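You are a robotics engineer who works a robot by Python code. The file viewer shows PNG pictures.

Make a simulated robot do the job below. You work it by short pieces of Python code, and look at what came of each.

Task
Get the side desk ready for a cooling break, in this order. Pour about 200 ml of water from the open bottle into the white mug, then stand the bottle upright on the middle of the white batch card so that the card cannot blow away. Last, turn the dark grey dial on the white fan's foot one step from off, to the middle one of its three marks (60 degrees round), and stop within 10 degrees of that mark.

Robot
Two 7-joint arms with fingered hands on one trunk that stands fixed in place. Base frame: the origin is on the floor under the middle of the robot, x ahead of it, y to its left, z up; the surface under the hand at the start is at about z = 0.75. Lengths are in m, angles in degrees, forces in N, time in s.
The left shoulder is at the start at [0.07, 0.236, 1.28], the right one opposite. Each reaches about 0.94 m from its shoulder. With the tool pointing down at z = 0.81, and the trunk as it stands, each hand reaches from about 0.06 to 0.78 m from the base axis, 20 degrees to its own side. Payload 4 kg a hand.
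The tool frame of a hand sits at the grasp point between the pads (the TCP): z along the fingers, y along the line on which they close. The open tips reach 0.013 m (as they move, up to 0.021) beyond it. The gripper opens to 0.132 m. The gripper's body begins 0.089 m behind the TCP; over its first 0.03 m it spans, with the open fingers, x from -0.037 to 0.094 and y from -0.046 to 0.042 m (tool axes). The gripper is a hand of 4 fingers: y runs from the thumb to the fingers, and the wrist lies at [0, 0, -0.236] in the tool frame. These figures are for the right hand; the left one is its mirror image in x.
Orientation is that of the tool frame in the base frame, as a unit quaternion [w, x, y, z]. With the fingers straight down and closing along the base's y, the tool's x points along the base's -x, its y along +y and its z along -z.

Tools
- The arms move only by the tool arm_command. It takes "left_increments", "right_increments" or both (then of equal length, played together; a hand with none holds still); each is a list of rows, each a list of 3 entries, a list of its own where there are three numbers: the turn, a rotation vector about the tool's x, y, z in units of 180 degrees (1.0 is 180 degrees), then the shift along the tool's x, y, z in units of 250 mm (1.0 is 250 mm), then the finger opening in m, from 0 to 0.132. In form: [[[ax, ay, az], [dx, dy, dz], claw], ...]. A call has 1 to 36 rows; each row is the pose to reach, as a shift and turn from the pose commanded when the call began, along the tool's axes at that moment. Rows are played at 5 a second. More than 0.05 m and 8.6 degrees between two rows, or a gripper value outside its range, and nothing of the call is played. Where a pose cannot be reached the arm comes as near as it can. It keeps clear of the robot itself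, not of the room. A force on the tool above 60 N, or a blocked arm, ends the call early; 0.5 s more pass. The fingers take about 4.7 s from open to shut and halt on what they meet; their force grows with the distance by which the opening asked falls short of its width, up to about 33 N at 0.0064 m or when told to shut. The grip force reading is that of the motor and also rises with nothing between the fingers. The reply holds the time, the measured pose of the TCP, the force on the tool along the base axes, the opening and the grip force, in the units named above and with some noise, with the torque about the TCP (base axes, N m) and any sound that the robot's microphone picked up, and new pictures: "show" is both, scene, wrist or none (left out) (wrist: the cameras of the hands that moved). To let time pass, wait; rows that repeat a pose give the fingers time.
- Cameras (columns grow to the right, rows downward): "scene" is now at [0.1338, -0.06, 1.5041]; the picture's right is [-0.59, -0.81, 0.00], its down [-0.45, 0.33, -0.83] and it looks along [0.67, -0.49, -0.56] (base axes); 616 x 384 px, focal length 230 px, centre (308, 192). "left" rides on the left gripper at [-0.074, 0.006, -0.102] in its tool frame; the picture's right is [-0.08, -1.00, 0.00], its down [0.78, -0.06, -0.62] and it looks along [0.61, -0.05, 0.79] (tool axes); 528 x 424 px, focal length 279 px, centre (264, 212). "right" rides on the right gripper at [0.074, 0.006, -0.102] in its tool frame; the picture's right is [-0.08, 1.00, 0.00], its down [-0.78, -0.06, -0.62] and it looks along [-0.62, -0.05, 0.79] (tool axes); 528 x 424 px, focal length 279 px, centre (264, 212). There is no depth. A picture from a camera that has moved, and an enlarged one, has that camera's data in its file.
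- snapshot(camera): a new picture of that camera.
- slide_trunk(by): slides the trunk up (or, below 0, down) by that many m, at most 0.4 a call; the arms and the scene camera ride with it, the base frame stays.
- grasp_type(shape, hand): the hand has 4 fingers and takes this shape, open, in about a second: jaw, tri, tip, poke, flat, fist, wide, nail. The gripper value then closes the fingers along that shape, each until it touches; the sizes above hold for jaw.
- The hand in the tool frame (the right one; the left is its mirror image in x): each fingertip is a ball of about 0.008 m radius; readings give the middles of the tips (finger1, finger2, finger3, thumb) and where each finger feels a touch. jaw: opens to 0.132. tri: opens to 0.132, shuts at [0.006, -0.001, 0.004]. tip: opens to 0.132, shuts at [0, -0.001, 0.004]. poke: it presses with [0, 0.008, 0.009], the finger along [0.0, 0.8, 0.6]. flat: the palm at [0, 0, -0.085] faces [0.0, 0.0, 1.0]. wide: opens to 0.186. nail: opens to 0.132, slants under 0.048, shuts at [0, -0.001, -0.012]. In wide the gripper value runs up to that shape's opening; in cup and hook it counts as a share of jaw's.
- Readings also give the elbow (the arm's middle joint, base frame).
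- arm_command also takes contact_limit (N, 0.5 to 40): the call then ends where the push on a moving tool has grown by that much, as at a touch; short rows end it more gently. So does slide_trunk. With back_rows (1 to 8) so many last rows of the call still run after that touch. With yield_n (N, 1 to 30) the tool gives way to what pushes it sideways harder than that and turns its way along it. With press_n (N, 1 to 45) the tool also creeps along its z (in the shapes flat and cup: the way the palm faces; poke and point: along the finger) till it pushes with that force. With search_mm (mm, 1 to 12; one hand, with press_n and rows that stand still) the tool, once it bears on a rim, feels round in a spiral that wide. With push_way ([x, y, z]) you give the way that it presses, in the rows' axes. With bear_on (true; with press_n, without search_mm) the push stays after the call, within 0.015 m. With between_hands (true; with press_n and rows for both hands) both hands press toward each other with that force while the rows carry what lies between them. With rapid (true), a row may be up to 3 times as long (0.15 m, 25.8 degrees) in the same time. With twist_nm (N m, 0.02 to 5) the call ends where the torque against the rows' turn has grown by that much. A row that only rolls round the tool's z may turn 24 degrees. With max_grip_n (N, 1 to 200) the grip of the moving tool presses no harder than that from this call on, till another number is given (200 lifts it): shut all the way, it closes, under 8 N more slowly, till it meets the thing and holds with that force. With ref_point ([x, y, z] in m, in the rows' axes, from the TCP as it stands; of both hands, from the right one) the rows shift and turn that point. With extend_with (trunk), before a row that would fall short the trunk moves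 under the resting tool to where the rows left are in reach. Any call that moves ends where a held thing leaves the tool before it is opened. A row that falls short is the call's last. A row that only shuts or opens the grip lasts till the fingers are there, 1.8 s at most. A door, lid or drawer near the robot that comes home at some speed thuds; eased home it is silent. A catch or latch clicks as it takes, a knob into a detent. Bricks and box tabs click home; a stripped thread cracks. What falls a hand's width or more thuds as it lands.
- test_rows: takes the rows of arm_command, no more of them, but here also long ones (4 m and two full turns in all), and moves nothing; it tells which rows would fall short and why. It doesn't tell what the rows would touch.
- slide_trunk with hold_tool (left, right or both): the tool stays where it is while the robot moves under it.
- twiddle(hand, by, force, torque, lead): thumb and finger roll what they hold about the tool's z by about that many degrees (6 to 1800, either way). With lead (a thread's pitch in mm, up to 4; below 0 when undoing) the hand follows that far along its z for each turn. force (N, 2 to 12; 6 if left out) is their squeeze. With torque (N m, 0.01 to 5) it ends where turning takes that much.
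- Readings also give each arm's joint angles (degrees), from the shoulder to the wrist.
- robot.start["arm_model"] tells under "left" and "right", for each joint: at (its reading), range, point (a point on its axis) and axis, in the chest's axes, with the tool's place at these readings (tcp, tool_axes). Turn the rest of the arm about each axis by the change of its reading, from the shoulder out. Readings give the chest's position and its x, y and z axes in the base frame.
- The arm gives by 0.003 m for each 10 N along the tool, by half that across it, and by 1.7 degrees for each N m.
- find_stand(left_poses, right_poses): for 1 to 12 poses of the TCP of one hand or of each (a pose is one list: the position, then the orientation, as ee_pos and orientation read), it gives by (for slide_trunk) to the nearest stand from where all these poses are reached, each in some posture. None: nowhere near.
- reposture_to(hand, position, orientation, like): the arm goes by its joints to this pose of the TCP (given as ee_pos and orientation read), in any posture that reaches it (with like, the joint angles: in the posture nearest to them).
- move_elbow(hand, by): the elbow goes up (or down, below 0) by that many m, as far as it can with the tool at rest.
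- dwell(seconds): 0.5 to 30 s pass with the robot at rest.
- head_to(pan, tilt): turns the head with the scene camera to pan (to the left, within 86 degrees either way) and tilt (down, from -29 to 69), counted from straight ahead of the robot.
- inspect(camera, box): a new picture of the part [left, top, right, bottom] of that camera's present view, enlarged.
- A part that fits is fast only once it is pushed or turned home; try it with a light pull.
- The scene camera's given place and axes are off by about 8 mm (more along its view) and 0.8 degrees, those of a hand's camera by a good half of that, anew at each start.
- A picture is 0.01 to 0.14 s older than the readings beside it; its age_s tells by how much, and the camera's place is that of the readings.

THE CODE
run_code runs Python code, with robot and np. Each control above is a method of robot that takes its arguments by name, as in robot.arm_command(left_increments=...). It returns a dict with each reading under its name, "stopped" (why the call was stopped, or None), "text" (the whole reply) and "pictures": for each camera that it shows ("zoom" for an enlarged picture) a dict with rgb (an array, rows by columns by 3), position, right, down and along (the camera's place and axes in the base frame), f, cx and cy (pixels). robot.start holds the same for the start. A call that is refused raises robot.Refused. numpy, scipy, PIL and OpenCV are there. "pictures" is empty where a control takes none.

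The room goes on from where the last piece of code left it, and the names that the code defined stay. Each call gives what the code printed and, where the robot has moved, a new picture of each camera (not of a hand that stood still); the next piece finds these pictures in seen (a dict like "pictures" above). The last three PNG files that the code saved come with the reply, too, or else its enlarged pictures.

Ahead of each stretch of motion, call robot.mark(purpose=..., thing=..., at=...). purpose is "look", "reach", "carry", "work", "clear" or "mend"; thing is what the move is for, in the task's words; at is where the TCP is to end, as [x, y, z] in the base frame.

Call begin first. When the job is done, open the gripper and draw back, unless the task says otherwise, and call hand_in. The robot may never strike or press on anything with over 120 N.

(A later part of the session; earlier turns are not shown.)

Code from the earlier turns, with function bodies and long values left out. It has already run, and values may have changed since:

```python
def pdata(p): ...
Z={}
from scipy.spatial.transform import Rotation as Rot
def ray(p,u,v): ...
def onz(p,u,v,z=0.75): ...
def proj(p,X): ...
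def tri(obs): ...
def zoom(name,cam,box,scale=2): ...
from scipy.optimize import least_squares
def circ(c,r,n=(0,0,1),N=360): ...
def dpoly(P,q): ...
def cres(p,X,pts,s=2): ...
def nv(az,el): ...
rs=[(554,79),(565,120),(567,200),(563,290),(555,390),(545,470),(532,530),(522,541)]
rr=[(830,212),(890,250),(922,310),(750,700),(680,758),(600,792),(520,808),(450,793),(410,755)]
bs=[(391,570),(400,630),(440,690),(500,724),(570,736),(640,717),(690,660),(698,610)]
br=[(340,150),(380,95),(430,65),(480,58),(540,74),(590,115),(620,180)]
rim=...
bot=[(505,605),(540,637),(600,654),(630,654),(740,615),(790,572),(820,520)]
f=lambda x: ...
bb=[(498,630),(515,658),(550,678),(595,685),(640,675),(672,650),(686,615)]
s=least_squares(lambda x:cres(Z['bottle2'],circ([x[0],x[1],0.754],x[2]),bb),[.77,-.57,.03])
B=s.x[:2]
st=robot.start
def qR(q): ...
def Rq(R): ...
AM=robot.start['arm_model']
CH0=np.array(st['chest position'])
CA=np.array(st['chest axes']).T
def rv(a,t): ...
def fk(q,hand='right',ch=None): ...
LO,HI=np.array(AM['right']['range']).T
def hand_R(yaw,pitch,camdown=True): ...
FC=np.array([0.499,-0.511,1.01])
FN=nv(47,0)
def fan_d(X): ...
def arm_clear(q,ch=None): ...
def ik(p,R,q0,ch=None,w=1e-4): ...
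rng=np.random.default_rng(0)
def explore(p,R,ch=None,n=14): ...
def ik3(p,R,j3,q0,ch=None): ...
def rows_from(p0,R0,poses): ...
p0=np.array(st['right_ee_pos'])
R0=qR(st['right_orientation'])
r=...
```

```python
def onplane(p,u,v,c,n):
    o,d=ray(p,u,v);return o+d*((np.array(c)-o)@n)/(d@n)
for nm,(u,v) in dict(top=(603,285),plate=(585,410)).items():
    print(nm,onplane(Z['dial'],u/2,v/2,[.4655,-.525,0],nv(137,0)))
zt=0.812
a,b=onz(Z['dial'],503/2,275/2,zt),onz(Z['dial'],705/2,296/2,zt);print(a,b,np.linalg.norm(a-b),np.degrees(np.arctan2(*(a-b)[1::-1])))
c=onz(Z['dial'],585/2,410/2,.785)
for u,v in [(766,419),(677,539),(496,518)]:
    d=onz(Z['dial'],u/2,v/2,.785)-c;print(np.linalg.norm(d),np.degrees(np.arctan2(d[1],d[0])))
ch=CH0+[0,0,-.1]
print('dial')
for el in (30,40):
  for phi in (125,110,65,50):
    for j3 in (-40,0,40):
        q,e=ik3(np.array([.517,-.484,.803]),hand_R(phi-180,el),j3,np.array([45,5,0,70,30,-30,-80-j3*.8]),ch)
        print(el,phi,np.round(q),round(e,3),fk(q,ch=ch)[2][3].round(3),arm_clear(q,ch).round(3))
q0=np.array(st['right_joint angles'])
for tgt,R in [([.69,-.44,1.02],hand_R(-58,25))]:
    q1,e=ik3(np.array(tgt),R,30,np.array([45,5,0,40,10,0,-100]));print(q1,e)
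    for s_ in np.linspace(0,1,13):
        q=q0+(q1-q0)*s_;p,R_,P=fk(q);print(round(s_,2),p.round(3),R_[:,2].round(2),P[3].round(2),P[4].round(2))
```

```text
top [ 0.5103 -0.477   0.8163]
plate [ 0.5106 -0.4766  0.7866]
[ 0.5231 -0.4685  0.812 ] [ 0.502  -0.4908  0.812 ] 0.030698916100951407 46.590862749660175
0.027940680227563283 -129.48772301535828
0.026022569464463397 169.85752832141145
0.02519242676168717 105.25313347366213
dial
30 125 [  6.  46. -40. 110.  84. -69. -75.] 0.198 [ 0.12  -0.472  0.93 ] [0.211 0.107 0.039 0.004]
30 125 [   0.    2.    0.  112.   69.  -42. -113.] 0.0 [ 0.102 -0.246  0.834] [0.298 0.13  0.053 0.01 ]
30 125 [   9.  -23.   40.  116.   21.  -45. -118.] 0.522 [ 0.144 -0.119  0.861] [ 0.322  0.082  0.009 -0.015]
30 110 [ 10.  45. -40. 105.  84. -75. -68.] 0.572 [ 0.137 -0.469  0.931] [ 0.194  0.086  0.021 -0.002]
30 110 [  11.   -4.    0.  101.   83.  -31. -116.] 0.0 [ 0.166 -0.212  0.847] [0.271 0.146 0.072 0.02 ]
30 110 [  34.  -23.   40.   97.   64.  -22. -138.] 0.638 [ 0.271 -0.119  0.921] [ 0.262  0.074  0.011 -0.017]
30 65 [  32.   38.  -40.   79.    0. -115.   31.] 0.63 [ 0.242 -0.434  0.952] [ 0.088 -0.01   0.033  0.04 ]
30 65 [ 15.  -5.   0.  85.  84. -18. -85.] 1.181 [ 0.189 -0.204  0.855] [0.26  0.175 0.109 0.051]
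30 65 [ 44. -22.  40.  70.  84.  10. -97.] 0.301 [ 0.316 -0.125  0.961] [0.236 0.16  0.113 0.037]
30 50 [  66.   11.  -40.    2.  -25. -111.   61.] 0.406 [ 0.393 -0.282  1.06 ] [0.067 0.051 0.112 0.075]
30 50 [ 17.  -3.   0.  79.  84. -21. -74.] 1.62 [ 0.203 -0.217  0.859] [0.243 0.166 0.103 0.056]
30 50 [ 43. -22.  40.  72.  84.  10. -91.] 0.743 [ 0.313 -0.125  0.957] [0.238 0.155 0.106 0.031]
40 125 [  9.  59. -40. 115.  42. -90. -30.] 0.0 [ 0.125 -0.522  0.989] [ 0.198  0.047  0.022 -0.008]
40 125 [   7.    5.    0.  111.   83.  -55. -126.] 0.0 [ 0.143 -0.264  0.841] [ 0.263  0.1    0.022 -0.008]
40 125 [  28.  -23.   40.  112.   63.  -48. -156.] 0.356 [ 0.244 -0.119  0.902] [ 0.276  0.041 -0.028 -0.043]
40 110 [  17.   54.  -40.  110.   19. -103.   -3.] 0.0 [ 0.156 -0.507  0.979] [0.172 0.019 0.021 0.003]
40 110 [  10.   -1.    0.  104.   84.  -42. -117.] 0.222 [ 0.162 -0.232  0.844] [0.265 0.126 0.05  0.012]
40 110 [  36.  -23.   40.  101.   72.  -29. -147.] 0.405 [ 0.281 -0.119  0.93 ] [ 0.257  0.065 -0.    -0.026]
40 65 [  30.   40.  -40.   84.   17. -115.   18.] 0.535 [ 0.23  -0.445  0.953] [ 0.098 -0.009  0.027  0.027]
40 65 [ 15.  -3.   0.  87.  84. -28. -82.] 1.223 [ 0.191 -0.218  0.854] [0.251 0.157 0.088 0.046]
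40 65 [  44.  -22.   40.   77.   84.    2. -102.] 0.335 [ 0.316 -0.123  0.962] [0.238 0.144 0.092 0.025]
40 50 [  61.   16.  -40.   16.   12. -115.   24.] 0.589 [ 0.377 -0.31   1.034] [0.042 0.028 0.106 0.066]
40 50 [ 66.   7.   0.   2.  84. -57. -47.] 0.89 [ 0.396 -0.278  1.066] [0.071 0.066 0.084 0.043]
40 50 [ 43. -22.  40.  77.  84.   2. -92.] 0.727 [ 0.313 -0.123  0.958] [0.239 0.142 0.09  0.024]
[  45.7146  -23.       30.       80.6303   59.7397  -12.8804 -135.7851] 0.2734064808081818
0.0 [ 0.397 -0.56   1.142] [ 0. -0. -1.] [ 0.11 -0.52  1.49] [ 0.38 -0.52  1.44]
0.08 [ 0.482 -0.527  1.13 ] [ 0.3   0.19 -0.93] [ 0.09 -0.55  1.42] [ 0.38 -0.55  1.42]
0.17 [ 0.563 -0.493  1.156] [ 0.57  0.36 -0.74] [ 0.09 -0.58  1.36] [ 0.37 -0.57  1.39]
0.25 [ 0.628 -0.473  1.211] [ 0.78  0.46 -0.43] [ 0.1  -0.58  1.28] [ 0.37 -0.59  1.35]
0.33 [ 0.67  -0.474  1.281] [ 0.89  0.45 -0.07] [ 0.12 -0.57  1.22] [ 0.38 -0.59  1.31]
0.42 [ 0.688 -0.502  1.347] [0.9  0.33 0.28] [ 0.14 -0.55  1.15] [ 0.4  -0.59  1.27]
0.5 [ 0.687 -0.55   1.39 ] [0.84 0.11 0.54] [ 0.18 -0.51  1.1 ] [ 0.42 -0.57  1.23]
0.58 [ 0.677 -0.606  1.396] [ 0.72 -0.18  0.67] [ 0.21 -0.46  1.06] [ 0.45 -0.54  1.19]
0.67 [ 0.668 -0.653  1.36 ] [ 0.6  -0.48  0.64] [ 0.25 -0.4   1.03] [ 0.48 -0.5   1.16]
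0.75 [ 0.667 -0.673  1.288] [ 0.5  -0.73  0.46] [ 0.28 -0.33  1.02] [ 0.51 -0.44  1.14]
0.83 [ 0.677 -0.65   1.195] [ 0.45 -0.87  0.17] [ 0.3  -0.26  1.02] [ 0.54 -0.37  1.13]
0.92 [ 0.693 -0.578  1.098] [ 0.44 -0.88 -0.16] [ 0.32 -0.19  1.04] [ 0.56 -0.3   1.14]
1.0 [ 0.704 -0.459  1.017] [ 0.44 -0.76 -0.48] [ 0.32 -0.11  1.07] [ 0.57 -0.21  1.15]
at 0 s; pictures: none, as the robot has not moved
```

```python
from scipy.interpolate import CubicSpline, PchipInterpolator
from scipy.spatial.transform import RotationSpline
def path(wps,vmax=0.04,amax=7.0,ease=3,n=None):
    P=np.array([w[0] for w in wps],float);Rs=Rot.from_matrix([w[1] for w in wps]);W=np.array([w[2] for w in wps])
    seg=[max(np.linalg.norm(P[i+1]-P[i])/vmax,np.degrees((Rs[i].inv()*Rs[i+1]).magnitude())/amax,0.3) for i in range(len(P)-1)]
    T=np.r_[0,np.cumsum(seg)]
    N=n or int(np.ceil(T[-1]+ease))
    v=np.minimum(1,np.minimum(np.arange(1,N+1),np.arange(N,0,-1))/(ease+1));t=np.cumsum(v)/v.sum()*T[-1];t[-1]=T[-1]
    ps=PchipInterpolator(T,P)(t);rs=RotationSpline(T,Rs)(t).as_matrix();ws=np.interp(t,T,W)
    return list(zip(ps,rs,ws))
def emu(q,poses,ch=None):
    Q=[]
    for p,R,w in poses:
        q,e=ik(np.array(p),R,q,ch,w=3e-4);Q.append((q,e))
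    return Q
G0=np.array([.775,-.582,.853]);RG=hand_R(-58,20)
PRE=G0-0.13*RG[:,2]
qpre,e=ik3(PRE,RG,15,np.array([45,5,0,60,40,-20,-100]),ch);print(PRE,qpre,e,arm_clear(qpre,ch))
for mid,Rm in [([.62,-.25,1.2],hand_R(0,60)),([.72,-.3,1.2],hand_R(-10,45)),([.78,-.3,1.2],hand_R(-20,35)),([.8,-.35,1.15],hand_R(-30,35))]:
    ps=path([(p0,R0,.132),([.42,-.54,1.21],hand_R(0,85),.132),(mid,Rm,.132)])
    Q=emu(q0,ps);qm=Q[-1][0]
    print(mid,len(ps),np.round(qm),max(e for _,e in Q).round(3),fk(qm)[2][3])
    print(robot.test_rows(right_increments=rows_from(p0,R0,ps))['text'].split('\n')[0])
    for s_ in np.linspace(0,1,7):
        q=qm+(qpre-qm)*s_;p,R_,P=fk(q);print('  ',round(s_,2),p.round(3),R_[:,2].round(2),P[3].round(2),arm_clear(q).round(2))
pl0=np.array(st['left_ee_pos']);Rl0=qR(st['left_orientation'])
for t in ([.5,.27,1.12],[.45,.3,1.1]):
    print(robot.test_rows(left_increments=rows_from(pl0,Rl0,path([(pl0,Rl0,.132),(t,Rl0,.132)])))['text'].split('\n')[0])
```

```text
[ 0.7103 -0.4784  0.8975] [  35.2373  -12.2504   15.       77.9489   58.1496  -16.5836 -118.7023] 2.928832220847942e-11 [0.2136 0.1522 0.1254 0.0997]
[0.62, -0.25, 1.2] 14 [-28. 147.  36. 109. -49.  15.  68.] 0.0 [ 0.2333 -0.4099  1.5346]
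every row is in reach
   0.0 [ 0.62 -0.25  1.2 ] [ 0.5   0.   -0.87] [ 0.23 -0.41  1.53] [0.37 0.34 0.29 0.23]
   0.17 [ 0.678 -0.335  1.348] [ 0.83  0.3  -0.46] [ 0.15 -0.53  1.45] [0.35 0.3  0.27 0.25]
   0.33 [ 0.667 -0.494  1.46 ] [0.96 0.23 0.13] [ 0.1  -0.58  1.32] [0.32 0.25 0.24 0.24]
   0.5 [ 0.615 -0.668  1.45 ] [ 0.83 -0.15  0.53] [ 0.11 -0.56  1.16] [0.24 0.16 0.16 0.17]
   0.67 [ 0.59  -0.764  1.308] [ 0.6  -0.61  0.51] [ 0.16 -0.47  1.04] [0.17 0.02 0.02 0.05]
   0.83 [ 0.633 -0.704  1.118] [ 0.47 -0.87  0.13] [ 0.24 -0.33  0.99] [ 0.12 -0.06 -0.07 -0.08]
   1.0 [ 0.71  -0.478  0.997] [ 0.5  -0.8  -0.34] [ 0.29 -0.17  1.02] [0.2  0.15 0.13 0.1 ]
[0.72, -0.3, 1.2] 15 [-38. 147.  36.  99. -46.  -4.  70.] 0.0 [ 0.2751 -0.4094  1.5024]
every row is in reach
   0.0 [ 0.72 -0.3   1.2 ] [ 0.7  -0.12 -0.71] [ 0.28 -0.41  1.5 ] [0.34 0.3  0.26 0.22]
   0.17 [ 0.738 -0.442  1.337] [ 0.93  0.02 -0.37] [ 0.18 -0.53  1.44] [0.34 0.26 0.23 0.22]
   0.33 [ 0.689 -0.611  1.412] [ 0.99 -0.09  0.08] [ 0.11 -0.58  1.31] [0.32 0.22 0.21 0.21]
   0.5 [ 0.616 -0.754  1.373] [ 0.84 -0.39  0.37] [ 0.09 -0.56  1.16] [0.25 0.15 0.15 0.16]
   0.67 [ 0.584 -0.802  1.232] [ 0.61 -0.71  0.35] [ 0.15 -0.47  1.04] [0.18 0.   0.   0.05]
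   0.83 [ 0.629 -0.709  1.074] [ 0.47 -0.88  0.04] [ 0.23 -0.33  0.98] [ 0.13 -0.06 -0.08 -0.09]
   1.0 [ 0.71  -0.478  0.997] [ 0.5  -0.8  -0.34] [ 0.29 -0.17  1.02] [0.2  0.15 0.13 0.1 ]
[0.78, -0.3, 1.2] 16 [-57. 147.  58.  87. -60. -24.  70.] 0.0 [ 0.3347 -0.4026  1.4336]
every row is in reach
   0.0 [ 0.78 -0.3   1.2 ] [ 0.77 -0.28 -0.57] [ 0.33 -0.4   1.43] [0.27 0.27 0.27 0.26]
   0.17 [ 0.764 -0.531  1.339] [ 0.89 -0.31 -0.33] [ 0.21 -0.52  1.42] [0.3  0.26 0.23 0.22]
   0.33 [ 0.665 -0.737  1.384] [ 0.9  -0.43 -0.04] [ 0.11 -0.58  1.31] [0.31 0.24 0.22 0.23]
   0.5 [ 0.561 -0.864  1.303] [ 0.76 -0.63  0.15] [ 0.07 -0.56  1.16] [0.27 0.18 0.18 0.19]
   0.67 [ 0.534 -0.868  1.144] [ 0.57 -0.81  0.13] [ 0.12 -0.47  1.03] [0.21 0.01 0.01 0.04]
   0.83 [ 0.605 -0.73   1.011] [ 0.46 -0.89 -0.08] [ 0.21 -0.33  0.98] [ 0.14 -0.09 -0.1  -0.09]
   1.0 [ 0.71  -0.478  0.997] [ 0.5  -0.8  -0.34] [ 0.29 -0.17  1.02] [0.2  0.15 0.13 0.1 ]
[0.8, -0.35, 1.15] 16 [-66. 147.  61.  78. -61. -30.  71.] 0.04 [ 0.3553 -0.4019  1.3915]
every row is in reach
   0.0 [ 0.798 -0.351  1.15 ] [ 0.72 -0.4  -0.57] [ 0.36 -0.4   1.39] [0.22 0.22 0.24 0.22]
   0.17 [ 0.766 -0.6    1.296] [ 0.81 -0.46 -0.36] [ 0.23 -0.52  1.4 ] [0.28 0.22 0.19 0.19]
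   0.33 [ 0.645 -0.803  1.336] [ 0.81 -0.57 -0.12] [ 0.11 -0.58  1.31] [0.31 0.23 0.21 0.21]
   0.5 [ 0.531 -0.91   1.249] [ 0.7  -0.72  0.04] [ 0.06 -0.56  1.16] [0.28 0.17 0.17 0.18]
   0.67 [ 0.51  -0.888  1.093] [ 0.54 -0.84  0.04] [ 0.1  -0.47  1.03] [0.22 0.01 0.01 0.04]
   0.83 [ 0.594 -0.734  0.98 ] [ 0.45 -0.89 -0.12] [ 0.2  -0.33  0.97] [ 0.15 -0.09 -0.1  -0.08]
   1.0 [ 0.71  -0.478  0.997] [ 0.5  -0.8  -0.34] [ 0.29 -0.17  1.02] [0.2  0.15 0.13 0.1 ]
every row is in reach
every row is in reach
at 0 s; pictures: scene
```

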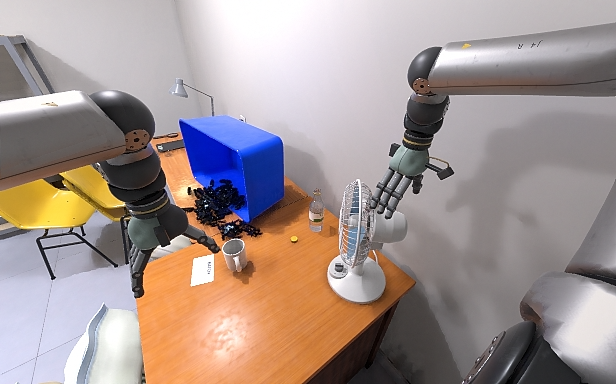

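```python
def hand_pts(w=.132):
    h=w/2+.008;S=[]
    for x,sg in [(-.023,1),(0,1),(.023,1),(0,-1)]:
        k=(h+.03)/2+.012
        S+=[(x,sg*h,.005,.009),(x,sg*h,-.018,.012),(x,sg*k,-.045,.013),(x,sg*(k+.03)/2,-.07,.012)]
    S+=[(0,0,-.118,.05),(.08,.006,-.108,.024)]
    return np.array(S)
HP=hand_pts()
def clear_all(q,ch=None):
    p,R,P=fk(q,ch=ch)
    X=np.vstack([p+HP[:,:3]@R.T,np.linspace(P[2],P[3],4),np.linspace(P[3],P[4],8),np.linspace(P[5],p-R[:,2]*.15,3)])
    r=np.r_[HP[:,3],[.06]*4,[.05]*8,[.045]*3]
    return p,R,(fan_d(X)-r).min(),(X[:,1]-r+.715).min(),(X[:,2]-r-.75).min(),(np.linalg.norm(X-[.06,0,1.5],axis=1)-r-.15).min()
ps=path([(p0,R0,.132),([.43,-.53,1.21],hand_R(0,80),.132)])
qa=emu(q0,ps)[-1][0];print(qa)
def cost(qm,verbose=False):
    c=0;pp=None;L=0;A=0
    for k,(a,b) in enumerate([(qa,qm),(qm,qpre)]):
        pa,pb=fk(a)[0],fk(b)[0]
        for s_ in np.linspace(0,1,9)[(1 if k else 0):]:
            p,R,df,dw,dt,dh=clear_all(a+(b-a)*s_)
            dev=np.linalg.norm(p-(pa+(pb-pa)*s_))
            c+=300*(max(0,.09-df)**2+max(0,.07-dw)**2+max(0,.15-dt)**2+max(0,.1-dh)**2+max(0,dev-(.13 if k==0 else .06))**2+max(0,min(pa[2],pb[2])-.02-p[2])**2)
            if pp is not None: L+=np.linalg.norm(p-pp);A+=np.arccos(np.clip((np.trace(R.T@Rp)-1)/2,-1,1))
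            pp,Rp=p,R
            if verbose: print(k,round(s_,2),p.round(3),R[:,2].round(2),R[:,0].round(2),np.round([df,dw,dt,dh,dev],3))
    if verbose: print(L,A)
    return c+L+.15*A
from scipy.optimize import minimize
import time;t0=time.time()
for g in ([50,20,-30,90,10,0,-60],[30,50,-10,100,-10,0,-50]):
    s=minimize(cost,g,method='L-BFGS-B',bounds=list(zip(LO+8,np.r_[HI[0],60,HI[2:]]-8)),options=dict(maxiter=40,eps=1e-3))
    print(s.x.round(1),s.fun,time.time()-t0);cost(s.x,True)
```

```text
[  4.9111 128.3759  -0.3703 102.275  -74.0411  35.7545  19.0877]
[ 76.3  18.5 -14.5  74.2  35.9 -31.3 -62.7] 3.825772644851173 2.428668737411499
0 0.0 [ 0.43 -0.53  1.21] [ 0.17  0.   -0.98] [-0.98  0.   -0.17] [0.063 0.099 0.442 0.143 0.   ]
0 0.12 [ 0.522 -0.535  1.231] [ 0.55  0.15 -0.82] [-0.81 -0.17 -0.57] [0.064 0.094 0.457 0.165 0.061]
0 0.25 [ 0.605 -0.536  1.288] [ 0.83  0.24 -0.5 ] [-0.46 -0.21 -0.86] [0.111 0.077 0.489 0.183 0.098]
0 0.38 [ 0.665 -0.543  1.367] [ 0.96  0.24 -0.11] [-0.07 -0.17 -0.98] [0.138 0.061 0.466 0.197 0.117]
0 0.5 [ 0.701 -0.555  1.449] [0.96 0.14 0.26] [ 0.28 -0.11 -0.96] [0.19  0.069 0.413 0.205 0.122]
0 0.62 [ 0.72  -0.567  1.519] [ 0.85 -0.05  0.52] [ 0.52 -0.04 -0.85] [0.13  0.063 0.378 0.206 0.119]
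0 0.75 [ 0.733 -0.566  1.568] [ 0.73 -0.26  0.63] [ 0.66  0.04 -0.75] [0.08  0.067 0.368 0.199 0.105]
0 0.88 [ 0.747 -0.539  1.603] [ 0.66 -0.45  0.6 ] [ 0.72  0.15 -0.68] [0.053 0.1   0.384 0.186 0.068]
0 1.0 [ 0.76  -0.475  1.63 ] [ 0.67 -0.55  0.49] [ 0.71  0.29 -0.64] [0.1   0.171 0.421 0.167 0.   ]
1 0.12 [ 0.78  -0.476  1.568] [ 0.69 -0.59  0.42] [ 0.66  0.28 -0.7 ] [0.093 0.171 0.391 0.168 0.031]
1 0.25 [ 0.796 -0.479  1.499] [ 0.71 -0.62  0.33] [ 0.59  0.26 -0.76] [0.093 0.17  0.36  0.169 0.055]
1 0.38 [ 0.805 -0.482  1.424] [ 0.71 -0.66  0.24] [ 0.51  0.25 -0.82] [0.098 0.168 0.33  0.17  0.071]
1 0.5 [ 0.806 -0.485  1.344] [ 0.7  -0.7   0.13] [ 0.41  0.25 -0.88] [0.11  0.168 0.301 0.17  0.077]
1 0.62 [ 0.798 -0.487  1.259] [ 0.68 -0.73  0.02] [ 0.29  0.25 -0.93] [0.127 0.168 0.275 0.17  0.074]
1 0.75 [ 0.78  -0.487  1.172] [ 0.64 -0.76 -0.1 ] [ 0.15  0.25 -0.96] [0.127 0.171 0.25  0.169 0.061]
1 0.88 [ 0.751 -0.485  1.084] [ 0.58 -0.78 -0.22] [-0.01  0.27 -0.96] [0.075 0.176 0.228 0.168 0.036]
1 1.0 [ 0.71  -0.478  0.997] [ 0.5  -0.8  -0.34] [-0.18  0.29 -0.94] [0.039 0.184 0.185 0.166 0.   ]
1.2812913420365666 4.006617113460564
[ 75.9  18.8 -13.7  74.5  34.4 -31.6 -51. ] 3.8286227032409235 4.983427286148071
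0 0.0 [ 0.43 -0.53  1.21] [ 0.17  0.   -0.98] [-0.98  0.   -0.17] [0.063 0.099 0.442 0.143 0.   ]
0 0.12 [ 0.522 -0.535  1.231] [ 0.55  0.15 -0.82] [-0.81 -0.14 -0.56] [0.065 0.093 0.458 0.165 0.06 ]
0 0.25 [ 0.604 -0.536  1.288] [ 0.83  0.24 -0.51] [-0.48 -0.16 -0.86] [0.111 0.078 0.489 0.183 0.097]
0 0.38 [ 0.664 -0.543  1.366] [ 0.96  0.24 -0.12] [-0.1  -0.1  -0.99] [0.136 0.061 0.467 0.197 0.115]
0 0.5 [ 0.701 -0.556  1.448] [0.96 0.14 0.25] [ 0.25 -0.01 -0.97] [0.191 0.069 0.413 0.205 0.12 ]
0 0.62 [ 0.72  -0.568  1.517] [ 0.86 -0.04  0.51] [ 0.51  0.08 -0.86] [0.131 0.063 0.378 0.206 0.118]
0 0.75 [ 0.733 -0.567  1.567] [ 0.74 -0.26  0.62] [ 0.67  0.18 -0.72] [0.081 0.067 0.368 0.2   0.103]
0 0.88 [ 0.748 -0.54   1.601] [ 0.67 -0.44  0.59] [ 0.73  0.3  -0.61] [0.053 0.101 0.383 0.187 0.067]
0 1.0 [ 0.762 -0.477  1.629] [ 0.68 -0.55  0.48] [ 0.73  0.45 -0.52] [0.098 0.173 0.42  0.168 0.   ]
1 0.12 [ 0.782 -0.478  1.566] [ 0.7  -0.58  0.41] [ 0.69  0.41 -0.6 ] [0.091 0.173 0.389 0.169 0.031]
1 0.25 [ 0.797 -0.481  1.498] [ 0.71 -0.62  0.33] [ 0.64  0.37 -0.67] [0.091 0.171 0.359 0.17  0.055]
1 0.38 [ 0.806 -0.484  1.423] [ 0.72 -0.66  0.24] [ 0.56  0.34 -0.75] [0.097 0.169 0.329 0.17  0.071]
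1 0.5 [ 0.807 -0.487  1.343] [ 0.71 -0.7   0.13] [ 0.46  0.31 -0.83] [0.109 0.168 0.301 0.171 0.077]
1 0.62 [ 0.799 -0.489  1.259] [ 0.68 -0.73  0.02] [ 0.34  0.29 -0.89] [0.126 0.168 0.274 0.17  0.074]
1 0.75 [ 0.781 -0.488  1.172] [ 0.64 -0.76 -0.1 ] [ 0.18  0.28 -0.94] [0.126 0.171 0.25  0.17  0.061]
1 0.88 [ 0.751 -0.485  1.084] [ 0.58 -0.78 -0.22] [ 0.01  0.28 -0.96] [0.074 0.176 0.228 0.168 0.036]
1 1.0 [ 0.71  -0.478  0.997] [ 0.5  -0.8  -0.34] [-0.18  0.29 -0.94] [0.039 0.184 0.185 0.166 0.   ]
1.2771558257688096 4.145534895133546
at 0 s; pictures: none, as the robot has not moved
```

```python
AX=np.array(AM['right']['axis']);AX/=np.linalg.norm(AX,axis=1)[:,None];PT=np.array(AM['right']['point']);AT=np.array(AM['right']['at'])
def jac(q,ch=None):
    p,R_,P=fk(q,ch=ch);R=np.eye(3);A=[]
    for i in range(7):
        A.append(CA@R@AX[i]);R=R@rv(AX[i],np.radians(q[i]-AT[i]))
    A=np.array(A);return p,R_,np.vstack([np.cross(A,p-P).T,A.T])
def step_ik(q,p,R,ch=None,it=3):
    for _ in range(it):
        a,b,J=jac(q,ch);e=np.r_[p-a,Rot.from_matrix(R@b.T).as_rotvec()]
        q=q+np.degrees(J.T@np.linalg.solve(J@J.T+1e-5*np.eye(6),e))
    return q
def qa_of(x):
    q=qa.copy();pa,Ra,_=fk(qa)
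    for s_ in (.25,.5,.75,1):
        q=step_ik(q,pa+x[:3]*.01*s_,Rot.from_rotvec(np.radians(x[3:6])*s_).as_matrix()@Ra,it=2)
    return q
def cost2(x,verbose=False):
    q1=qa_of(x);qm=x[6:]
    c=.01*((np.maximum(0,q1-HI+4)**2).sum()+(np.maximum(0,LO+4-q1)**2).sum());pp=None;L=np.linalg.norm(x[:3])*.01;A=np.radians(np.linalg.norm(x[3:6]))
    for k,(a,b) in enumerate([(q1,qm),(qm,qpre)]):
        pa,pb=fk(a)[0],fk(b)[0]
        for s_ in np.linspace(0,1,6 if k else 10)[(1 if k else 0):]:
            p,R,df,dw,dt,dh=clear_all(a+(b-a)*s_)
            dev=np.linalg.norm(p-(pa+(pb-pa)*s_))
            c+=300*(max(0,.075-df)**2+max(0,.07-dw)**2+max(0,.15-dt)**2+max(0,.05-dh)**2+max(0,dev-(.16 if k==0 else .06))**2+max(0,min(pa[2],pb[2])-.02-p[2])**2)
            if pp is not None: L+=np.linalg.norm(p-pp);A+=np.arccos(np.clip((np.trace(R.T@Rp)-1)/2,-1,1))
            pp,Rp=p,R
            if verbose: print(k,round(s_,2),p.round(3),R[:,2].round(2),R[:,0].round(2),np.round([df,dw,dt,dh,dev],3))
    if verbose: print(q1.round(),L,A)
    return c+L+.15*A
RES=[]
for g in ([10,25,-5,0,-60,0,30,10,-20,100,20,0,-70],[10,30,-5,0,-30,0,50,10,-30,90,0,0,-60],[20,20,0,0,-50,40,30,0,0,100,0,0,-80]):
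    s=minimize(cost2,g,method='L-BFGS-B',bounds=[(None,None)]*6+list(zip(LO+8,np.r_[HI[0],60,HI[2:]]-8)),options=dict(maxiter=70,eps=1e-3))
    print(s.x.round(1),s.fun);cost2(s.x,True);RES.append(s.x)
```

```text
[  13.7    9.9    4.8  -10.6  -69.3  -18.9   20.5  -15.    17.5  129.2    2.6  -59.1 -105.2] 1.401626026678325
0 0.0 [ 0.57  -0.425  1.255] [ 0.93 -0.32 -0.18] [-0.16  0.1  -0.98] [0.076 0.083 0.422 0.18  0.   ]
0 0.11 [ 0.578 -0.422  1.256] [ 0.95 -0.28 -0.16] [-0.13  0.1  -0.99] [0.074 0.072 0.421 0.194 0.007]
0 0.22 [ 0.587 -0.419  1.26 ] [ 0.96 -0.25 -0.12] [-0.1   0.1  -0.99] [0.074 0.079 0.401 0.206 0.017]
0 0.33 [ 0.595 -0.418  1.264] [ 0.97 -0.23 -0.08] [-0.05  0.11 -0.99] [0.074 0.104 0.327 0.213 0.029]
0 0.44 [ 0.602 -0.419  1.267] [ 0.97 -0.23 -0.04] [-0.01  0.11 -0.99] [0.074 0.145 0.262 0.216 0.04 ]
0 0.56 [ 0.61  -0.418  1.265] [ 0.97 -0.24 -0.01] [ 0.02  0.11 -0.99] [0.074 0.201 0.209 0.215 0.048]
0 0.67 [ 0.618 -0.414  1.258] [ 0.97 -0.25 -0.  ] [ 0.03  0.11 -0.99] [0.076 0.22  0.171 0.209 0.05 ]
0 0.78 [ 0.628 -0.402  1.246] [ 0.97 -0.25 -0.01] [ 0.02  0.12 -0.99] [0.083 0.231 0.151 0.2   0.044]
0 0.89 [ 0.639 -0.38   1.231] [ 0.97 -0.24 -0.04] [-0.01  0.13 -0.99] [0.098 0.253 0.149 0.186 0.028]
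0 1.0 [ 0.651 -0.346  1.217] [ 0.98 -0.21 -0.07] [-0.05  0.13 -0.99] [0.121 0.287 0.165 0.169 0.   ]
1 0.2 [ 0.693 -0.376  1.183] [ 0.95 -0.3  -0.1 ] [-0.03  0.22 -0.97] [0.109 0.26  0.172 0.169 0.032]
1 0.4 [ 0.722 -0.406  1.139] [ 0.89 -0.42 -0.16] [-0.03  0.29 -0.96] [0.1   0.234 0.18  0.169 0.049]
1 0.6 [ 0.735 -0.435  1.089] [ 0.8  -0.55 -0.23] [-0.05  0.32 -0.95] [0.086 0.211 0.189 0.168 0.05 ]
1 0.8 [ 0.731 -0.459  1.04 ] [ 0.67 -0.68 -0.3 ] [-0.1   0.32 -0.94] [0.064 0.194 0.199 0.167 0.034]
1 1.0 [ 0.71  -0.478  0.997] [ 0.5  -0.8  -0.34] [-0.18  0.29 -0.94] [0.039 0.184 0.185 0.166 0.   ]
[ -5. 103.  15. 139. -50. -57.  57.] 0.6066769698613008 2.47280443772274
[ 13.4   8.7   3.5  -4.2 -64.7 -26.3  19.7 -15.   21.5 128.2  -8.2 -59.2 -90.4] 1.3927925901528566
0 0.0 [ 0.567 -0.435  1.242] [ 0.91 -0.32 -0.28] [-0.2   0.27 -0.94] [0.075 0.083 0.424 0.18  0.   ]
0 0.11 [ 0.578 -0.427  1.243] [ 0.94 -0.25 -0.24] [-0.17  0.26 -0.95] [0.077 0.072 0.421 0.194 0.006]
0 0.22 [ 0.588 -0.423  1.248] [ 0.96 -0.21 -0.19] [-0.13  0.25 -0.96] [0.076 0.079 0.403 0.206 0.017]
0 0.33 [ 0.597 -0.421  1.253] [ 0.97 -0.19 -0.13] [-0.08  0.25 -0.97] [0.075 0.103 0.329 0.213 0.03 ]
0 0.44 [ 0.605 -0.42   1.255] [ 0.98 -0.19 -0.08] [-0.03  0.24 -0.97] [0.074 0.144 0.263 0.216 0.041]
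0 0.56 [ 0.613 -0.42   1.253] [ 0.98 -0.2  -0.04] [ 0.01  0.24 -0.97] [0.074 0.199 0.21  0.215 0.049]
0 0.67 [ 0.621 -0.415  1.245] [ 0.98 -0.21 -0.02] [ 0.03  0.24 -0.97] [0.076 0.22  0.171 0.21  0.051]
0 0.78 [ 0.631 -0.403  1.232] [ 0.97 -0.22 -0.03] [ 0.02  0.24 -0.97] [0.078 0.232 0.15  0.2   0.045]
0 0.89 [ 0.642 -0.381  1.216] [ 0.98 -0.21 -0.06] [-0.    0.25 -0.97] [0.087 0.254 0.147 0.187 0.029]
0 1.0 [ 0.655 -0.344  1.2  ] [ 0.98 -0.17 -0.09] [-0.05  0.25 -0.97] [0.111 0.29  0.162 0.17  0.   ]
1 0.2 [ 0.697 -0.374  1.174] [ 0.96 -0.26 -0.1 ] [-0.01  0.33 -0.95] [0.099 0.263 0.17  0.169 0.035]
1 0.4 [ 0.728 -0.405  1.135] [ 0.91 -0.39 -0.15] [ 0.01  0.36 -0.93] [0.093 0.236 0.178 0.169 0.054]
1 0.6 [ 0.741 -0.435  1.087] [ 0.82 -0.53 -0.22] [-0.01  0.37 -0.93] [0.091 0.212 0.188 0.168 0.055]
1 0.8 [ 0.735 -0.46   1.039] [ 0.68 -0.67 -0.29] [-0.07  0.34 -0.94] [0.067 0.194 0.198 0.167 0.037]
1 1.0 [ 0.71  -0.478  0.997] [ 0.5  -0.8  -0.34] [-0.18  0.29 -0.94] [0.039 0.184 0.185 0.166 0.   ]
[ -4. 103.  17. 137. -57. -50.  69.] 0.6007996354116963 2.562746472629844
[  13.3   10.1    5.4  -13.   -70.8  -17.2   20.7  -15.    20.9  131.3   -5.3  -61.1 -102.8] 1.394677473645749
0 0.0 [ 0.565 -0.426  1.261] [ 0.93 -0.34 -0.15] [-0.14  0.05 -0.99] [0.075 0.082 0.424 0.181 0.   ]
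0 0.11 [ 0.572 -0.422  1.262] [ 0.94 -0.3  -0.13] [-0.12  0.05 -0.99] [0.074 0.072 0.423 0.195 0.006]
0 0.22 [ 0.58  -0.419  1.265] [ 0.96 -0.27 -0.1 ] [-0.09  0.05 -0.99] [0.075 0.08  0.398 0.206 0.016]
0 0.33 [ 0.587 -0.418  1.269] [ 0.96 -0.26 -0.07] [-0.06  0.05 -1.  ] [0.075 0.105 0.326 0.213 0.026]
0 0.44 [ 0.594 -0.417  1.271] [ 0.97 -0.25 -0.04] [-0.03  0.06 -1.  ] [0.075 0.146 0.261 0.216 0.036]
0 0.56 [ 0.601 -0.416  1.269] [ 0.97 -0.25 -0.02] [-0.01  0.06 -1.  ] [0.074 0.201 0.209 0.215 0.043]
0 0.67 [ 0.608 -0.412  1.263] [ 0.97 -0.25 -0.01] [ 0.    0.06 -1.  ] [0.075 0.221 0.172 0.209 0.045]
0 0.78 [ 0.617 -0.401  1.252] [ 0.97 -0.25 -0.02] [-0.    0.07 -1.  ] [0.079 0.232 0.152 0.2   0.039]
0 0.89 [ 0.628 -0.382  1.239] [ 0.97 -0.23 -0.04] [-0.02  0.07 -1.  ] [0.09  0.251 0.149 0.186 0.025]
0 1.0 [ 0.64  -0.351  1.225] [ 0.98 -0.2  -0.06] [-0.05  0.07 -1.  ] [0.111 0.282 0.164 0.169 0.   ]
1 0.2 [ 0.686 -0.38   1.195] [ 0.96 -0.28 -0.08] [-0.03  0.19 -0.98] [0.105 0.255 0.172 0.169 0.036]
1 0.4 [ 0.72 -0.41  1.15] [ 0.91 -0.4  -0.13] [-0.02  0.27 -0.96] [0.095 0.23  0.18  0.169 0.055]
1 0.6 [ 0.737 -0.437  1.098] [ 0.82 -0.54 -0.21] [-0.04  0.31 -0.95] [0.087 0.208 0.189 0.168 0.057]
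1 0.8 [ 0.734 -0.461  1.044] [ 0.68 -0.67 -0.29] [-0.09  0.32 -0.94] [0.065 0.192 0.199 0.167 0.038]
1 1.0 [ 0.71  -0.478  0.997] [ 0.5  -0.8  -0.34] [-0.18  0.29 -0.94] [0.039 0.184 0.185 0.166 0.   ]
[ -4. 103.  14. 140. -50. -60.  54.] 0.6066869631900257 2.4825605223258678
at 0 s; pictures: none, as the robot has not moved
```

```python
CMD={'right':(p0,R0,.132),'left':(pl0,Rl0,.132)}
LOG=[]
def rep(r,hand='right'):
    global LAST;LAST=r;LOG.append({k:v for k,v in r.items() if k!='pictures'})
    print('t',r['t'],'stop',r['stopped'],'pos',r[hand+'_ee_pos'],'F',r[hand+'_force'],'M',r[hand+'_moment'],'w',r[hand+'_width'],r[hand+'_gripper_force'],'q',r[hand+'_joint angles'],'elb',r[hand+'_elbow'],'chest',r['chest position'])
    for k in r:
        if k not in st: print('   ',k,r[k])
    return r
def go(ps=None,left=None,**kw):
    a={}
    if ps: a['right_increments']=rows_from(*CMD['right'][:2],ps)
    if left: a['left_increments']=rows_from(*CMD['left'][:2],left)
    r=robot.arm_command(**a,**kw)
    for h,x in (('right',ps),('left',left)):
        if x:
            m=(np.array(r[h+'_ee_pos']),qR(r[h+'_orientation']),x[-1][2])
            CMD[h]=m if r['stopped'] else x[-1]
            print(h,'err mm',((m[0]-x[-1][0])*1000).round(1),'deg',np.degrees(Rot.from_matrix(m[1]@x[-1][1].T).as_rotvec()).round(2))
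    return rep(r)
def sync(r,h='right'): CMD[h]=(np.array(r[h+'_ee_pos']),qR(r[h+'_orientation']),CMD[h][2])
psA=path([CMD['right'],([.425,-.54,1.215],hand_R(0,78),.128),([.575,-.415,1.275],hand_R(-18,13),.12)],amax=7.5,ease=2)
Q=emu(q0,psA)
cl=np.array([clear_all(q)[2:] for q,e in Q]);print(len(psA),cl.round(3),Q[-1])
psL=path([CMD['left'],([.48,.28,1.15],Rl0,.132)],n=len(psA),ease=2)
t=robot.test_rows(right_increments=rows_from(p0,R0,psA),left_increments=rows_from(pl0,Rl0,psL))['text'];print(t)
if t.startswith('every') and cl[1:,0].min()>0.0:
    robot.mark(purpose='reach',thing='open bottle',at=G0.tolist())
    go(psA,psL)
```

```text
14 [[0.012 0.071 0.387 0.145]
 [0.034 0.077 0.413 0.144]
 [0.063 0.086 0.443 0.144]
 [0.075 0.097 0.453 0.148]
 [0.081 0.108 0.461 0.153]
 [0.087 0.12  0.468 0.157]
 [0.095 0.112 0.473 0.162]
 [0.104 0.106 0.478 0.165]
 [0.109 0.102 0.482 0.168]
 [0.111 0.098 0.486 0.169]
 [0.111 0.098 0.475 0.169]
 [0.102 0.104 0.461 0.165]
 [0.099 0.113 0.452 0.161]
 [0.098 0.118 0.447 0.158]] (array([ -2.0066, 118.8128,  11.3905, 137.6475, -47.6166, -48.2554,  66.4455]), np.float64(6.726412902527438e-05))
every row is in reach
left fingertips at the last pose, as now bent (base frame): [[0.501, 0.355, 1.146], [0.478, 0.355, 1.146], [0.455, 0.355, 1.146], [0.478, 0.205, 1.147]]
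right fingertips at the last pose, as now bent (base frame): [[0.595, -0.345, 1.253], [0.6, -0.346, 1.275], [0.605, -0.348, 1.298], [0.553, -0.488, 1.275]]
right err mm [-3.6  0.3  0.8] deg [ 0.15 -0.2   0.2 ]
left err mm [0.  0.9 1.3] deg [0.11 0.11 0.  ]
t 4.0 stop None pos [0.5714, -0.4147, 1.2758] F [-0.3, -0.6, 0.0] M [-0.02, 0.02, 0.01] w 0.1208 0.1 q [0.2, 119.2, 10.5, 138.9, -48.5, -47.7, 67.8] elb [0.1011, -0.5362, 1.4555] chest [0.0021, -0.001, 1.2789]
    left joints allow a turn about the tool's z of [50.0, -290.0]
    right joints allow a turn about the tool's z of [100.0, -240.0]
at 4 s; pictures: scene, right, left
```

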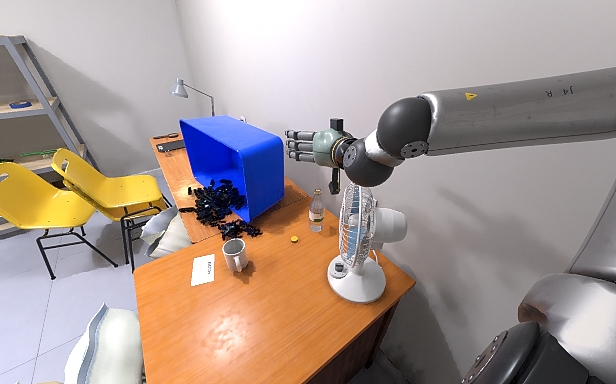

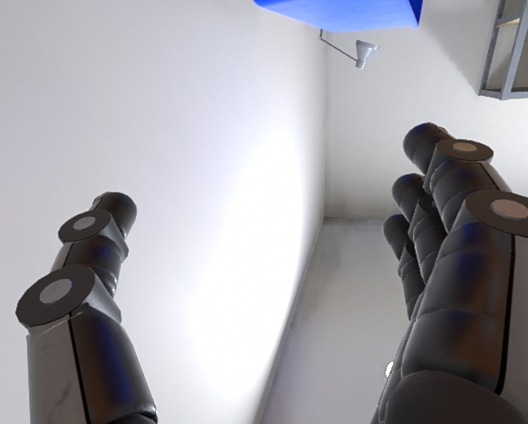

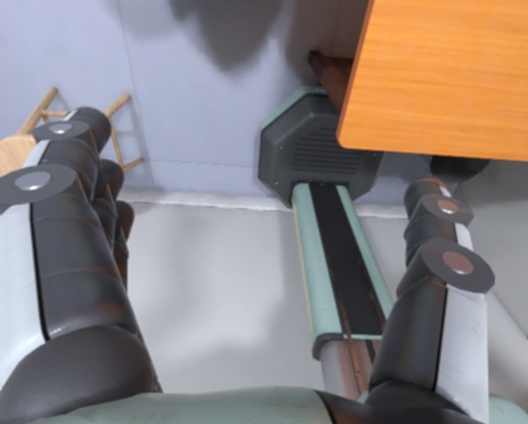

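```python
S1=dict(seen);st1=LAST
zoom('hand1','scene',[278,112,378,200])
qc=np.array(LAST['right_joint angles'])
PRE=np.array([.735,-.455,.905]);RPRE=hand_R(-55,20)
qpre,e=ik3(PRE,RPRE,15,np.array([45,5,0,60,40,-20,-100]),ch);print(qpre)
def cost3(qm,verbose=False):
    c=0;pp=None;L=0;A=0
    for k,(a,b) in enumerate([(qc,qm),(qm,qpre)]):
        pa,pb=fk(a)[0],fk(b)[0]
        for s_ in np.linspace(0,1,6 if k else 14)[(1 if k else 0):]:
            q=a+(b-a)*s_
            p,R,df,dw,dt,dh=clear_all(q)
            dev=np.linalg.norm(p-(pa+(pb-pa)*s_))
            c+=600*(max(0,.085-df)**2+max(0,.07-dw)**2+max(0,.13-dt)**2+max(0,.05-dh)**2+max(0,dev-(.15 if k==0 else .06))**2+max(0,min(pa[2],pb[2])-.02-p[2])**2)
            if pp is not None: L+=np.linalg.norm(p-pp);A+=np.arccos(np.clip((np.trace(R.T@Rp)-1)/2,-1,1))
            pp,Rp=p,R
            if verbose: print(k,round(s_,2),p.round(3),R[:,2].round(2),R[:,0].round(2),fk(q)[2][3].round(2),np.round([df,dw,dt,dh,dev],3))
    if verbose: print(L,A)
    return c+L+.15*A
s=minimize(cost3,[25,-10,15,120,0,-55,-90],method='L-BFGS-B',bounds=list(zip(np.r_[LO[0],-18,LO[2:]]+8,np.r_[HI[0],60,HI[2:]]-8)),options=dict(maxiter=100,eps=1e-3))
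qm=s.x;print(qm.round(1));cost3(qm,True)
```

```text
[  37.5938  -13.6532   15.       75.1681   56.5977  -15.9559 -119.1924]
[ 11.9 -10.   17.8 131.   -8.3 -55.7 -86.9]
0 0.0 [ 0.568 -0.413  1.28 ] [ 0.93 -0.3  -0.22] [-0.21  0.07 -0.98] [ 0.1  -0.54  1.46] [0.104 0.119 0.452 0.158 0.   ]
0 0.08 [ 0.576 -0.404  1.273] [ 0.95 -0.24 -0.21] [-0.2   0.08 -0.98] [ 0.1  -0.56  1.4 ] [0.099 0.093 0.444 0.172 0.004]
0 0.15 [ 0.583 -0.396  1.269] [ 0.96 -0.19 -0.19] [-0.18  0.08 -0.98] [ 0.1  -0.58  1.34] [0.096 0.078 0.438 0.184 0.008]
0 0.23 [ 0.589 -0.39   1.267] [ 0.98 -0.15 -0.16] [-0.15  0.08 -0.98] [ 0.1  -0.58  1.29] [0.094 0.072 0.433 0.195 0.014]
0 0.31 [ 0.595 -0.386  1.267] [ 0.98 -0.12 -0.13] [-0.12  0.09 -0.99] [ 0.1  -0.58  1.23] [0.093 0.077 0.416 0.204 0.02 ]
0 0.38 [ 0.601 -0.383  1.266] [ 0.99 -0.11 -0.09] [-0.08  0.09 -0.99] [ 0.11 -0.56  1.17] [0.091 0.091 0.359 0.21  0.027]
0 0.46 [ 0.605 -0.383  1.264] [ 0.99 -0.1  -0.05] [-0.04  0.1  -0.99] [ 0.12 -0.54  1.12] [0.089 0.116 0.305 0.214 0.033]
0 0.54 [ 0.61  -0.383  1.26 ] [ 0.99 -0.11 -0.03] [-0.01  0.11 -0.99] [ 0.12 -0.51  1.07] [0.087 0.15  0.257 0.216 0.037]
0 0.62 [ 0.614 -0.383  1.253] [ 0.99 -0.13 -0.01] [ 0.01  0.12 -0.99] [ 0.13 -0.46  1.02] [0.085 0.191 0.215 0.215 0.04 ]
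0 0.69 [ 0.618 -0.382  1.243] [ 0.99 -0.14 -0.  ] [ 0.02  0.13 -0.99] [ 0.14 -0.42  0.99] [0.084 0.24  0.181 0.212 0.04 ]
0 0.77 [ 0.622 -0.378  1.23 ] [ 0.99 -0.16 -0.01] [ 0.02  0.14 -0.99] [ 0.15 -0.36  0.97] [0.085 0.255 0.156 0.207 0.037]
0 0.85 [ 0.626 -0.37   1.214] [ 0.98 -0.17 -0.03] [ 0.    0.16 -0.99] [ 0.16 -0.3   0.95] [0.085 0.263 0.141 0.199 0.029]
0 0.92 [ 0.631 -0.357  1.196] [ 0.98 -0.18 -0.05] [-0.02  0.17 -0.99] [ 0.17 -0.24  0.95] [0.09  0.276 0.136 0.19  0.017]
0 1.0 [ 0.636 -0.338  1.177] [ 0.98 -0.17 -0.09] [-0.06  0.18 -0.98] [ 0.17 -0.18  0.95] [0.096 0.295 0.141 0.178 0.   ]
1 0.2 [ 0.684 -0.373  1.155] [ 0.96 -0.27 -0.09] [-0.01  0.27 -0.96] [ 0.2  -0.18  0.96] [0.087 0.263 0.152 0.176 0.033]
1 0.4 [ 0.72  -0.406  1.122] [ 0.91 -0.4  -0.13] [ 0.01  0.32 -0.95] [ 0.23 -0.18  0.98] [0.085 0.234 0.165 0.173 0.051]
1 0.6 [ 0.742 -0.432  1.081] [ 0.82 -0.53 -0.2 ] [-0.01  0.33 -0.94] [ 0.25 -0.17  0.99] [0.093 0.214 0.181 0.17  0.053]
1 0.8 [ 0.747 -0.448  1.039] [ 0.7  -0.66 -0.28] [-0.08  0.31 -0.95] [ 0.28 -0.17  1.01] [0.083 0.204 0.2   0.167 0.036]
1 1.0 [ 0.735 -0.455  1.005] [ 0.54 -0.77 -0.34] [-0.2   0.28 -0.94] [ 0.3  -0.16  1.03] [0.072 0.205 0.193 0.163 0.   ]
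0.4175225900926878 1.3753434349774118
at 4 s; pictures: hand1.png
```

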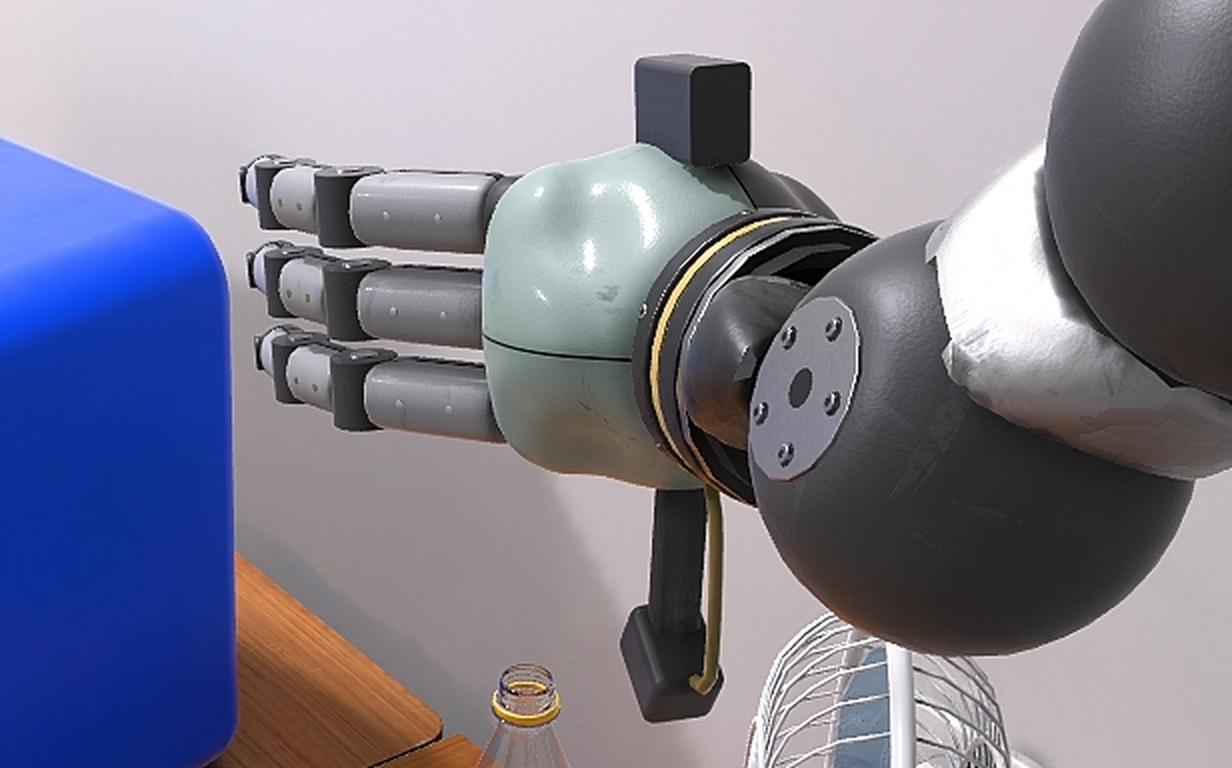

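```python
s=minimize(cost3,[25,-8,15,120,0,-55,-90],method='L-BFGS-B',bounds=list(zip(np.r_[12,-16,LO[2:]]+8,np.r_[HI[0],60,HI[2:]]-8)),options=dict(maxiter=100,eps=1e-3))
qm=s.x;print(qm.round(1))
cl=np.array([clear_all(qc+(qm-qc)*s_)[2:] for s_ in np.linspace(0,1,30)]);print(cl.min(0))
pm,Rm,_=fk(qm);print(pm)
if cl[:,0].min()>.07 and cl[:,1].min()>.06:
    r=rep(robot.reposture_to(hand='right',position=pm.tolist(),orientation=[float(x) for x in Rq(Rm)],like=qm.tolist()));sync(r)
```

```text
[ 20.   -4.1  17.3 128.8  -7.6 -60.2 -88.7]
[0.0837 0.0719 0.1528 0.1576]
[ 0.6526 -0.3567  1.234 ]
t 6.7 stop None pos [0.6521, -0.356, 1.2325] F [0.3, 0.0, -0.1] M [0.0, 0.0, 0.0] w 0.1208 0.1 q [54.5, 76.9, -60.2, 129.7, 10.2, -61.0, -9.7] elb [0.1653, -0.5676, 1.2346] chest [0.0036, -0.001, 1.2792]
at 7 s; pictures: scene, right
```

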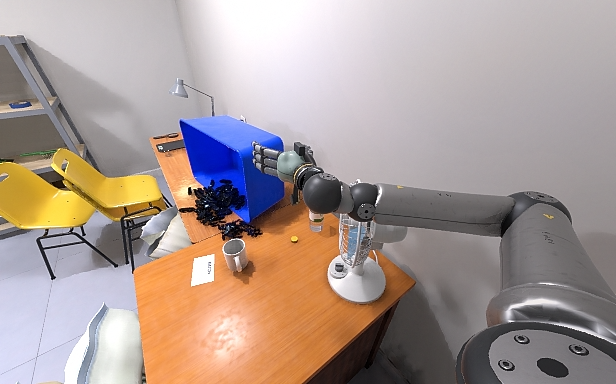

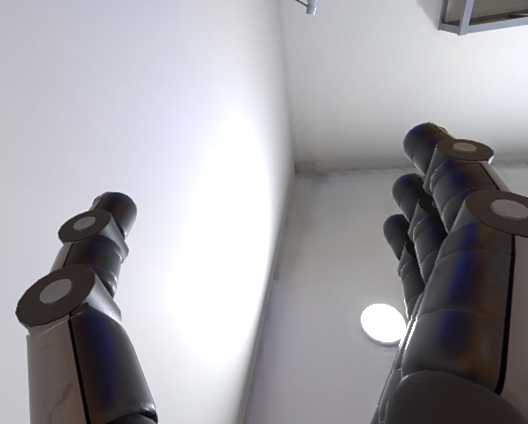

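```python
qc=np.array(LAST['right_joint angles']);pc,Rc,_=fk(qc);q=qc.copy();SM={}
for j3 in (-55,-40,-30,-20,-10,0,10,20):
    q,e=ik3(pc,Rc,j3,q);SM[j3]=q;print(q.round(),fk(q)[2][3].round(3),np.round(clear_all(q)[2:],3))
for j3 in (-10,0,10):
    q=SM[j3]
    ps=path([(pc,Rc,.12),([.72,-.41,1.12],hand_R(-28,10),.12),(PRE+[0,0,.1],RPRE,.12)])
    o=[]
    for p,R,w in ps: q=step_ik(q,p,R);o.append(clear_all(q)[2])
    print(j3,q.round(),min(o),np.round(clear_all(q,ch)[2:],3))
    for p,R,w in path([(PRE,RPRE,.12),(G0,RG,.12)]): q=step_ik(q,p,R,ch)
    print(q.round(),arm_clear(q,ch),fk(q,ch=ch)[2][3])
```

```text
[ 50.  76. -55. 130.  10. -61. -11.] [ 0.163 -0.567  1.225] [0.104 0.088 0.389 0.202]
[ 37.  73. -40. 130.   9. -61. -16.] [ 0.162 -0.561  1.197] [0.101 0.094 0.387 0.206]
[ 29.  69. -30. 130.   8. -61. -20.] [ 0.161 -0.553  1.17 ] [0.096 0.102 0.36  0.209]
[ 22.  62. -20. 130.   7. -60. -27.] [ 0.161 -0.537  1.13 ] [0.091 0.118 0.32  0.212]
[ 16.  50. -10. 130.   4. -60. -38.] [ 0.163 -0.5    1.073] [0.084 0.155 0.263 0.215]
[ 15.  33.   0. 130.   0. -60. -54.] [ 0.173 -0.423  1.006] [0.08  0.232 0.196 0.213]
[ 16.  11.  10. 130.  -5. -60. -74.] [ 0.195 -0.308  0.964] [0.095 0.276 0.154 0.199]
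[ 21.  -9.  20. 130.  -9. -61. -93.] [ 0.222 -0.193  0.97 ] [0.114 0.276 0.16  0.177]
-10 [ 46.  26. -55.  69.  77. -69. -75.] 0.017920793457315815 [0.033 0.205 0.093 0.273]
[ 46.  25. -37.  46.  43. -50. -51.] [ 0.0353 -0.0045  0.0741  0.089 ] [ 0.3176 -0.3663  0.9735]
0 [ 40.  18. -37.  69.  76. -55. -87.] 0.039955973422421076 [0.072 0.205 0.093 0.273]
[ 45.  20. -25.  44.  47. -42. -63.] [0.0488 0.0163 0.0896 0.089 ] [ 0.3233 -0.3405  0.9658]
10 [  36.    5.  -14.   71.   70.  -37. -101.] 0.07162525564859898 [0.081 0.205 0.093 0.267]
[ 45.  11.  -5.  43.  49. -28. -81.] [0.0731 0.0443 0.0938 0.089 ] [ 0.3337 -0.3008  0.9627]
at 7 s; pictures: none, as the robot has not moved
```

```python
r=rep(robot.move_elbow(hand='right',by=-0.28));sync(r)
```

```text
t 9.7 stop None pos [0.6527, -0.3548, 1.2348] F [0.9, -0.6, -0.6] M [0.02, 0.0, 0.02] w 0.1208 0.2 q [16.5, 11.7, 9.7, 129.7, -4.9, -60.3, -73.1] elb [0.194, -0.3105, 0.9626] chest [0.0036, -0.0005, 1.2792]
at 10 s; pictures: scene
```

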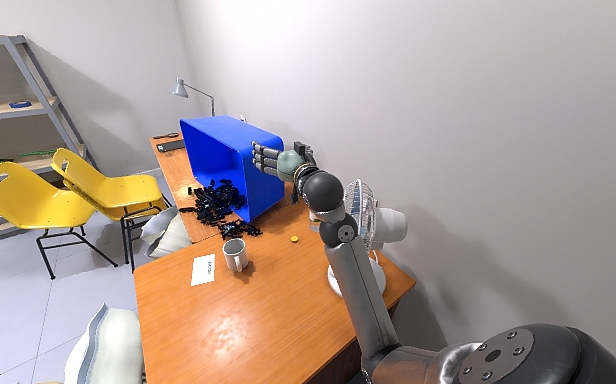

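```python
qc=np.array(LAST['right_joint angles'])
def sim(ps,q=None,ch=None):
    q=np.array(LAST['right_joint angles']) if q is None else q
    ch=np.array(LAST['chest position']) if ch is None else ch
    o=[];Q=[]
    for p,R,w in ps: q=step_ik(q,p,R,ch);o.append(clear_all(q,ch)[2:]);Q.append(q)
    return np.array(Q),np.array(o)
ps=path([CMD['right'],([.725,-.41,1.13],hand_R(-33,8),.12),(PRE+[0,0,.1],RPRE,.12)],vmax=.035,ease=2)
Q,o=sim(ps);print(Q.round(),o[:,0].round(3))
t=robot.test_rows(right_increments=rows_from(*CMD['right'][:2],ps))['text'];print(t)
if t.startswith('every') and o[:,0].min()>.06: go(ps)
```

```text
[[  17.   13.    6.  127.    4.  -59.  -78.]
 [  18.   16.   -1.  123.   19.  -57.  -87.]
 [  21.   17.   -8.  116.   34.  -53.  -95.]
 [  24.   17.  -12.  109.   45.  -50. -100.]
 [  26.   15.  -15.  103.   53.  -46. -103.]
 [  28.   13.  -16.   96.   59.  -44. -105.]
 [  30.   10.  -16.   89.   64.  -42. -105.]
 [  33.    8.  -16.   81.   68.  -40. -104.]
 [  35.    6.  -15.   74.   70.  -38. -102.]
 [  36.    5.  -14.   71.   71.  -38. -101.]] [0.092 0.089 0.086 0.085 0.089 0.092 0.083 0.077 0.073 0.072]
every row is in reach
right fingertips at the last pose, as now bent (base frame): [[0.789, -0.417, 0.98], [0.793, -0.423, 1.002], [0.797, -0.429, 1.024], [0.68, -0.5, 1.003]]
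right err mm [ 1.  -4.1 -1.7] deg [ 0.01  0.29 -0.04]
t 12.7 stop None pos [0.736, -0.4591, 1.0033] F [0.0, 0.2, -0.2] M [-0.03, 0.02, -0.02] w 0.1209 0.1 q [35.7, 4.8, -12.9, 72.3, 70.6, -36.9, -102.5] elb [0.2951, -0.2558, 1.0139] chest [0.0053, 0.001, 1.2795]
    right joints allow a turn about the tool's z of [130.0, -290.0]
at 13 s; pictures: scene, right
```

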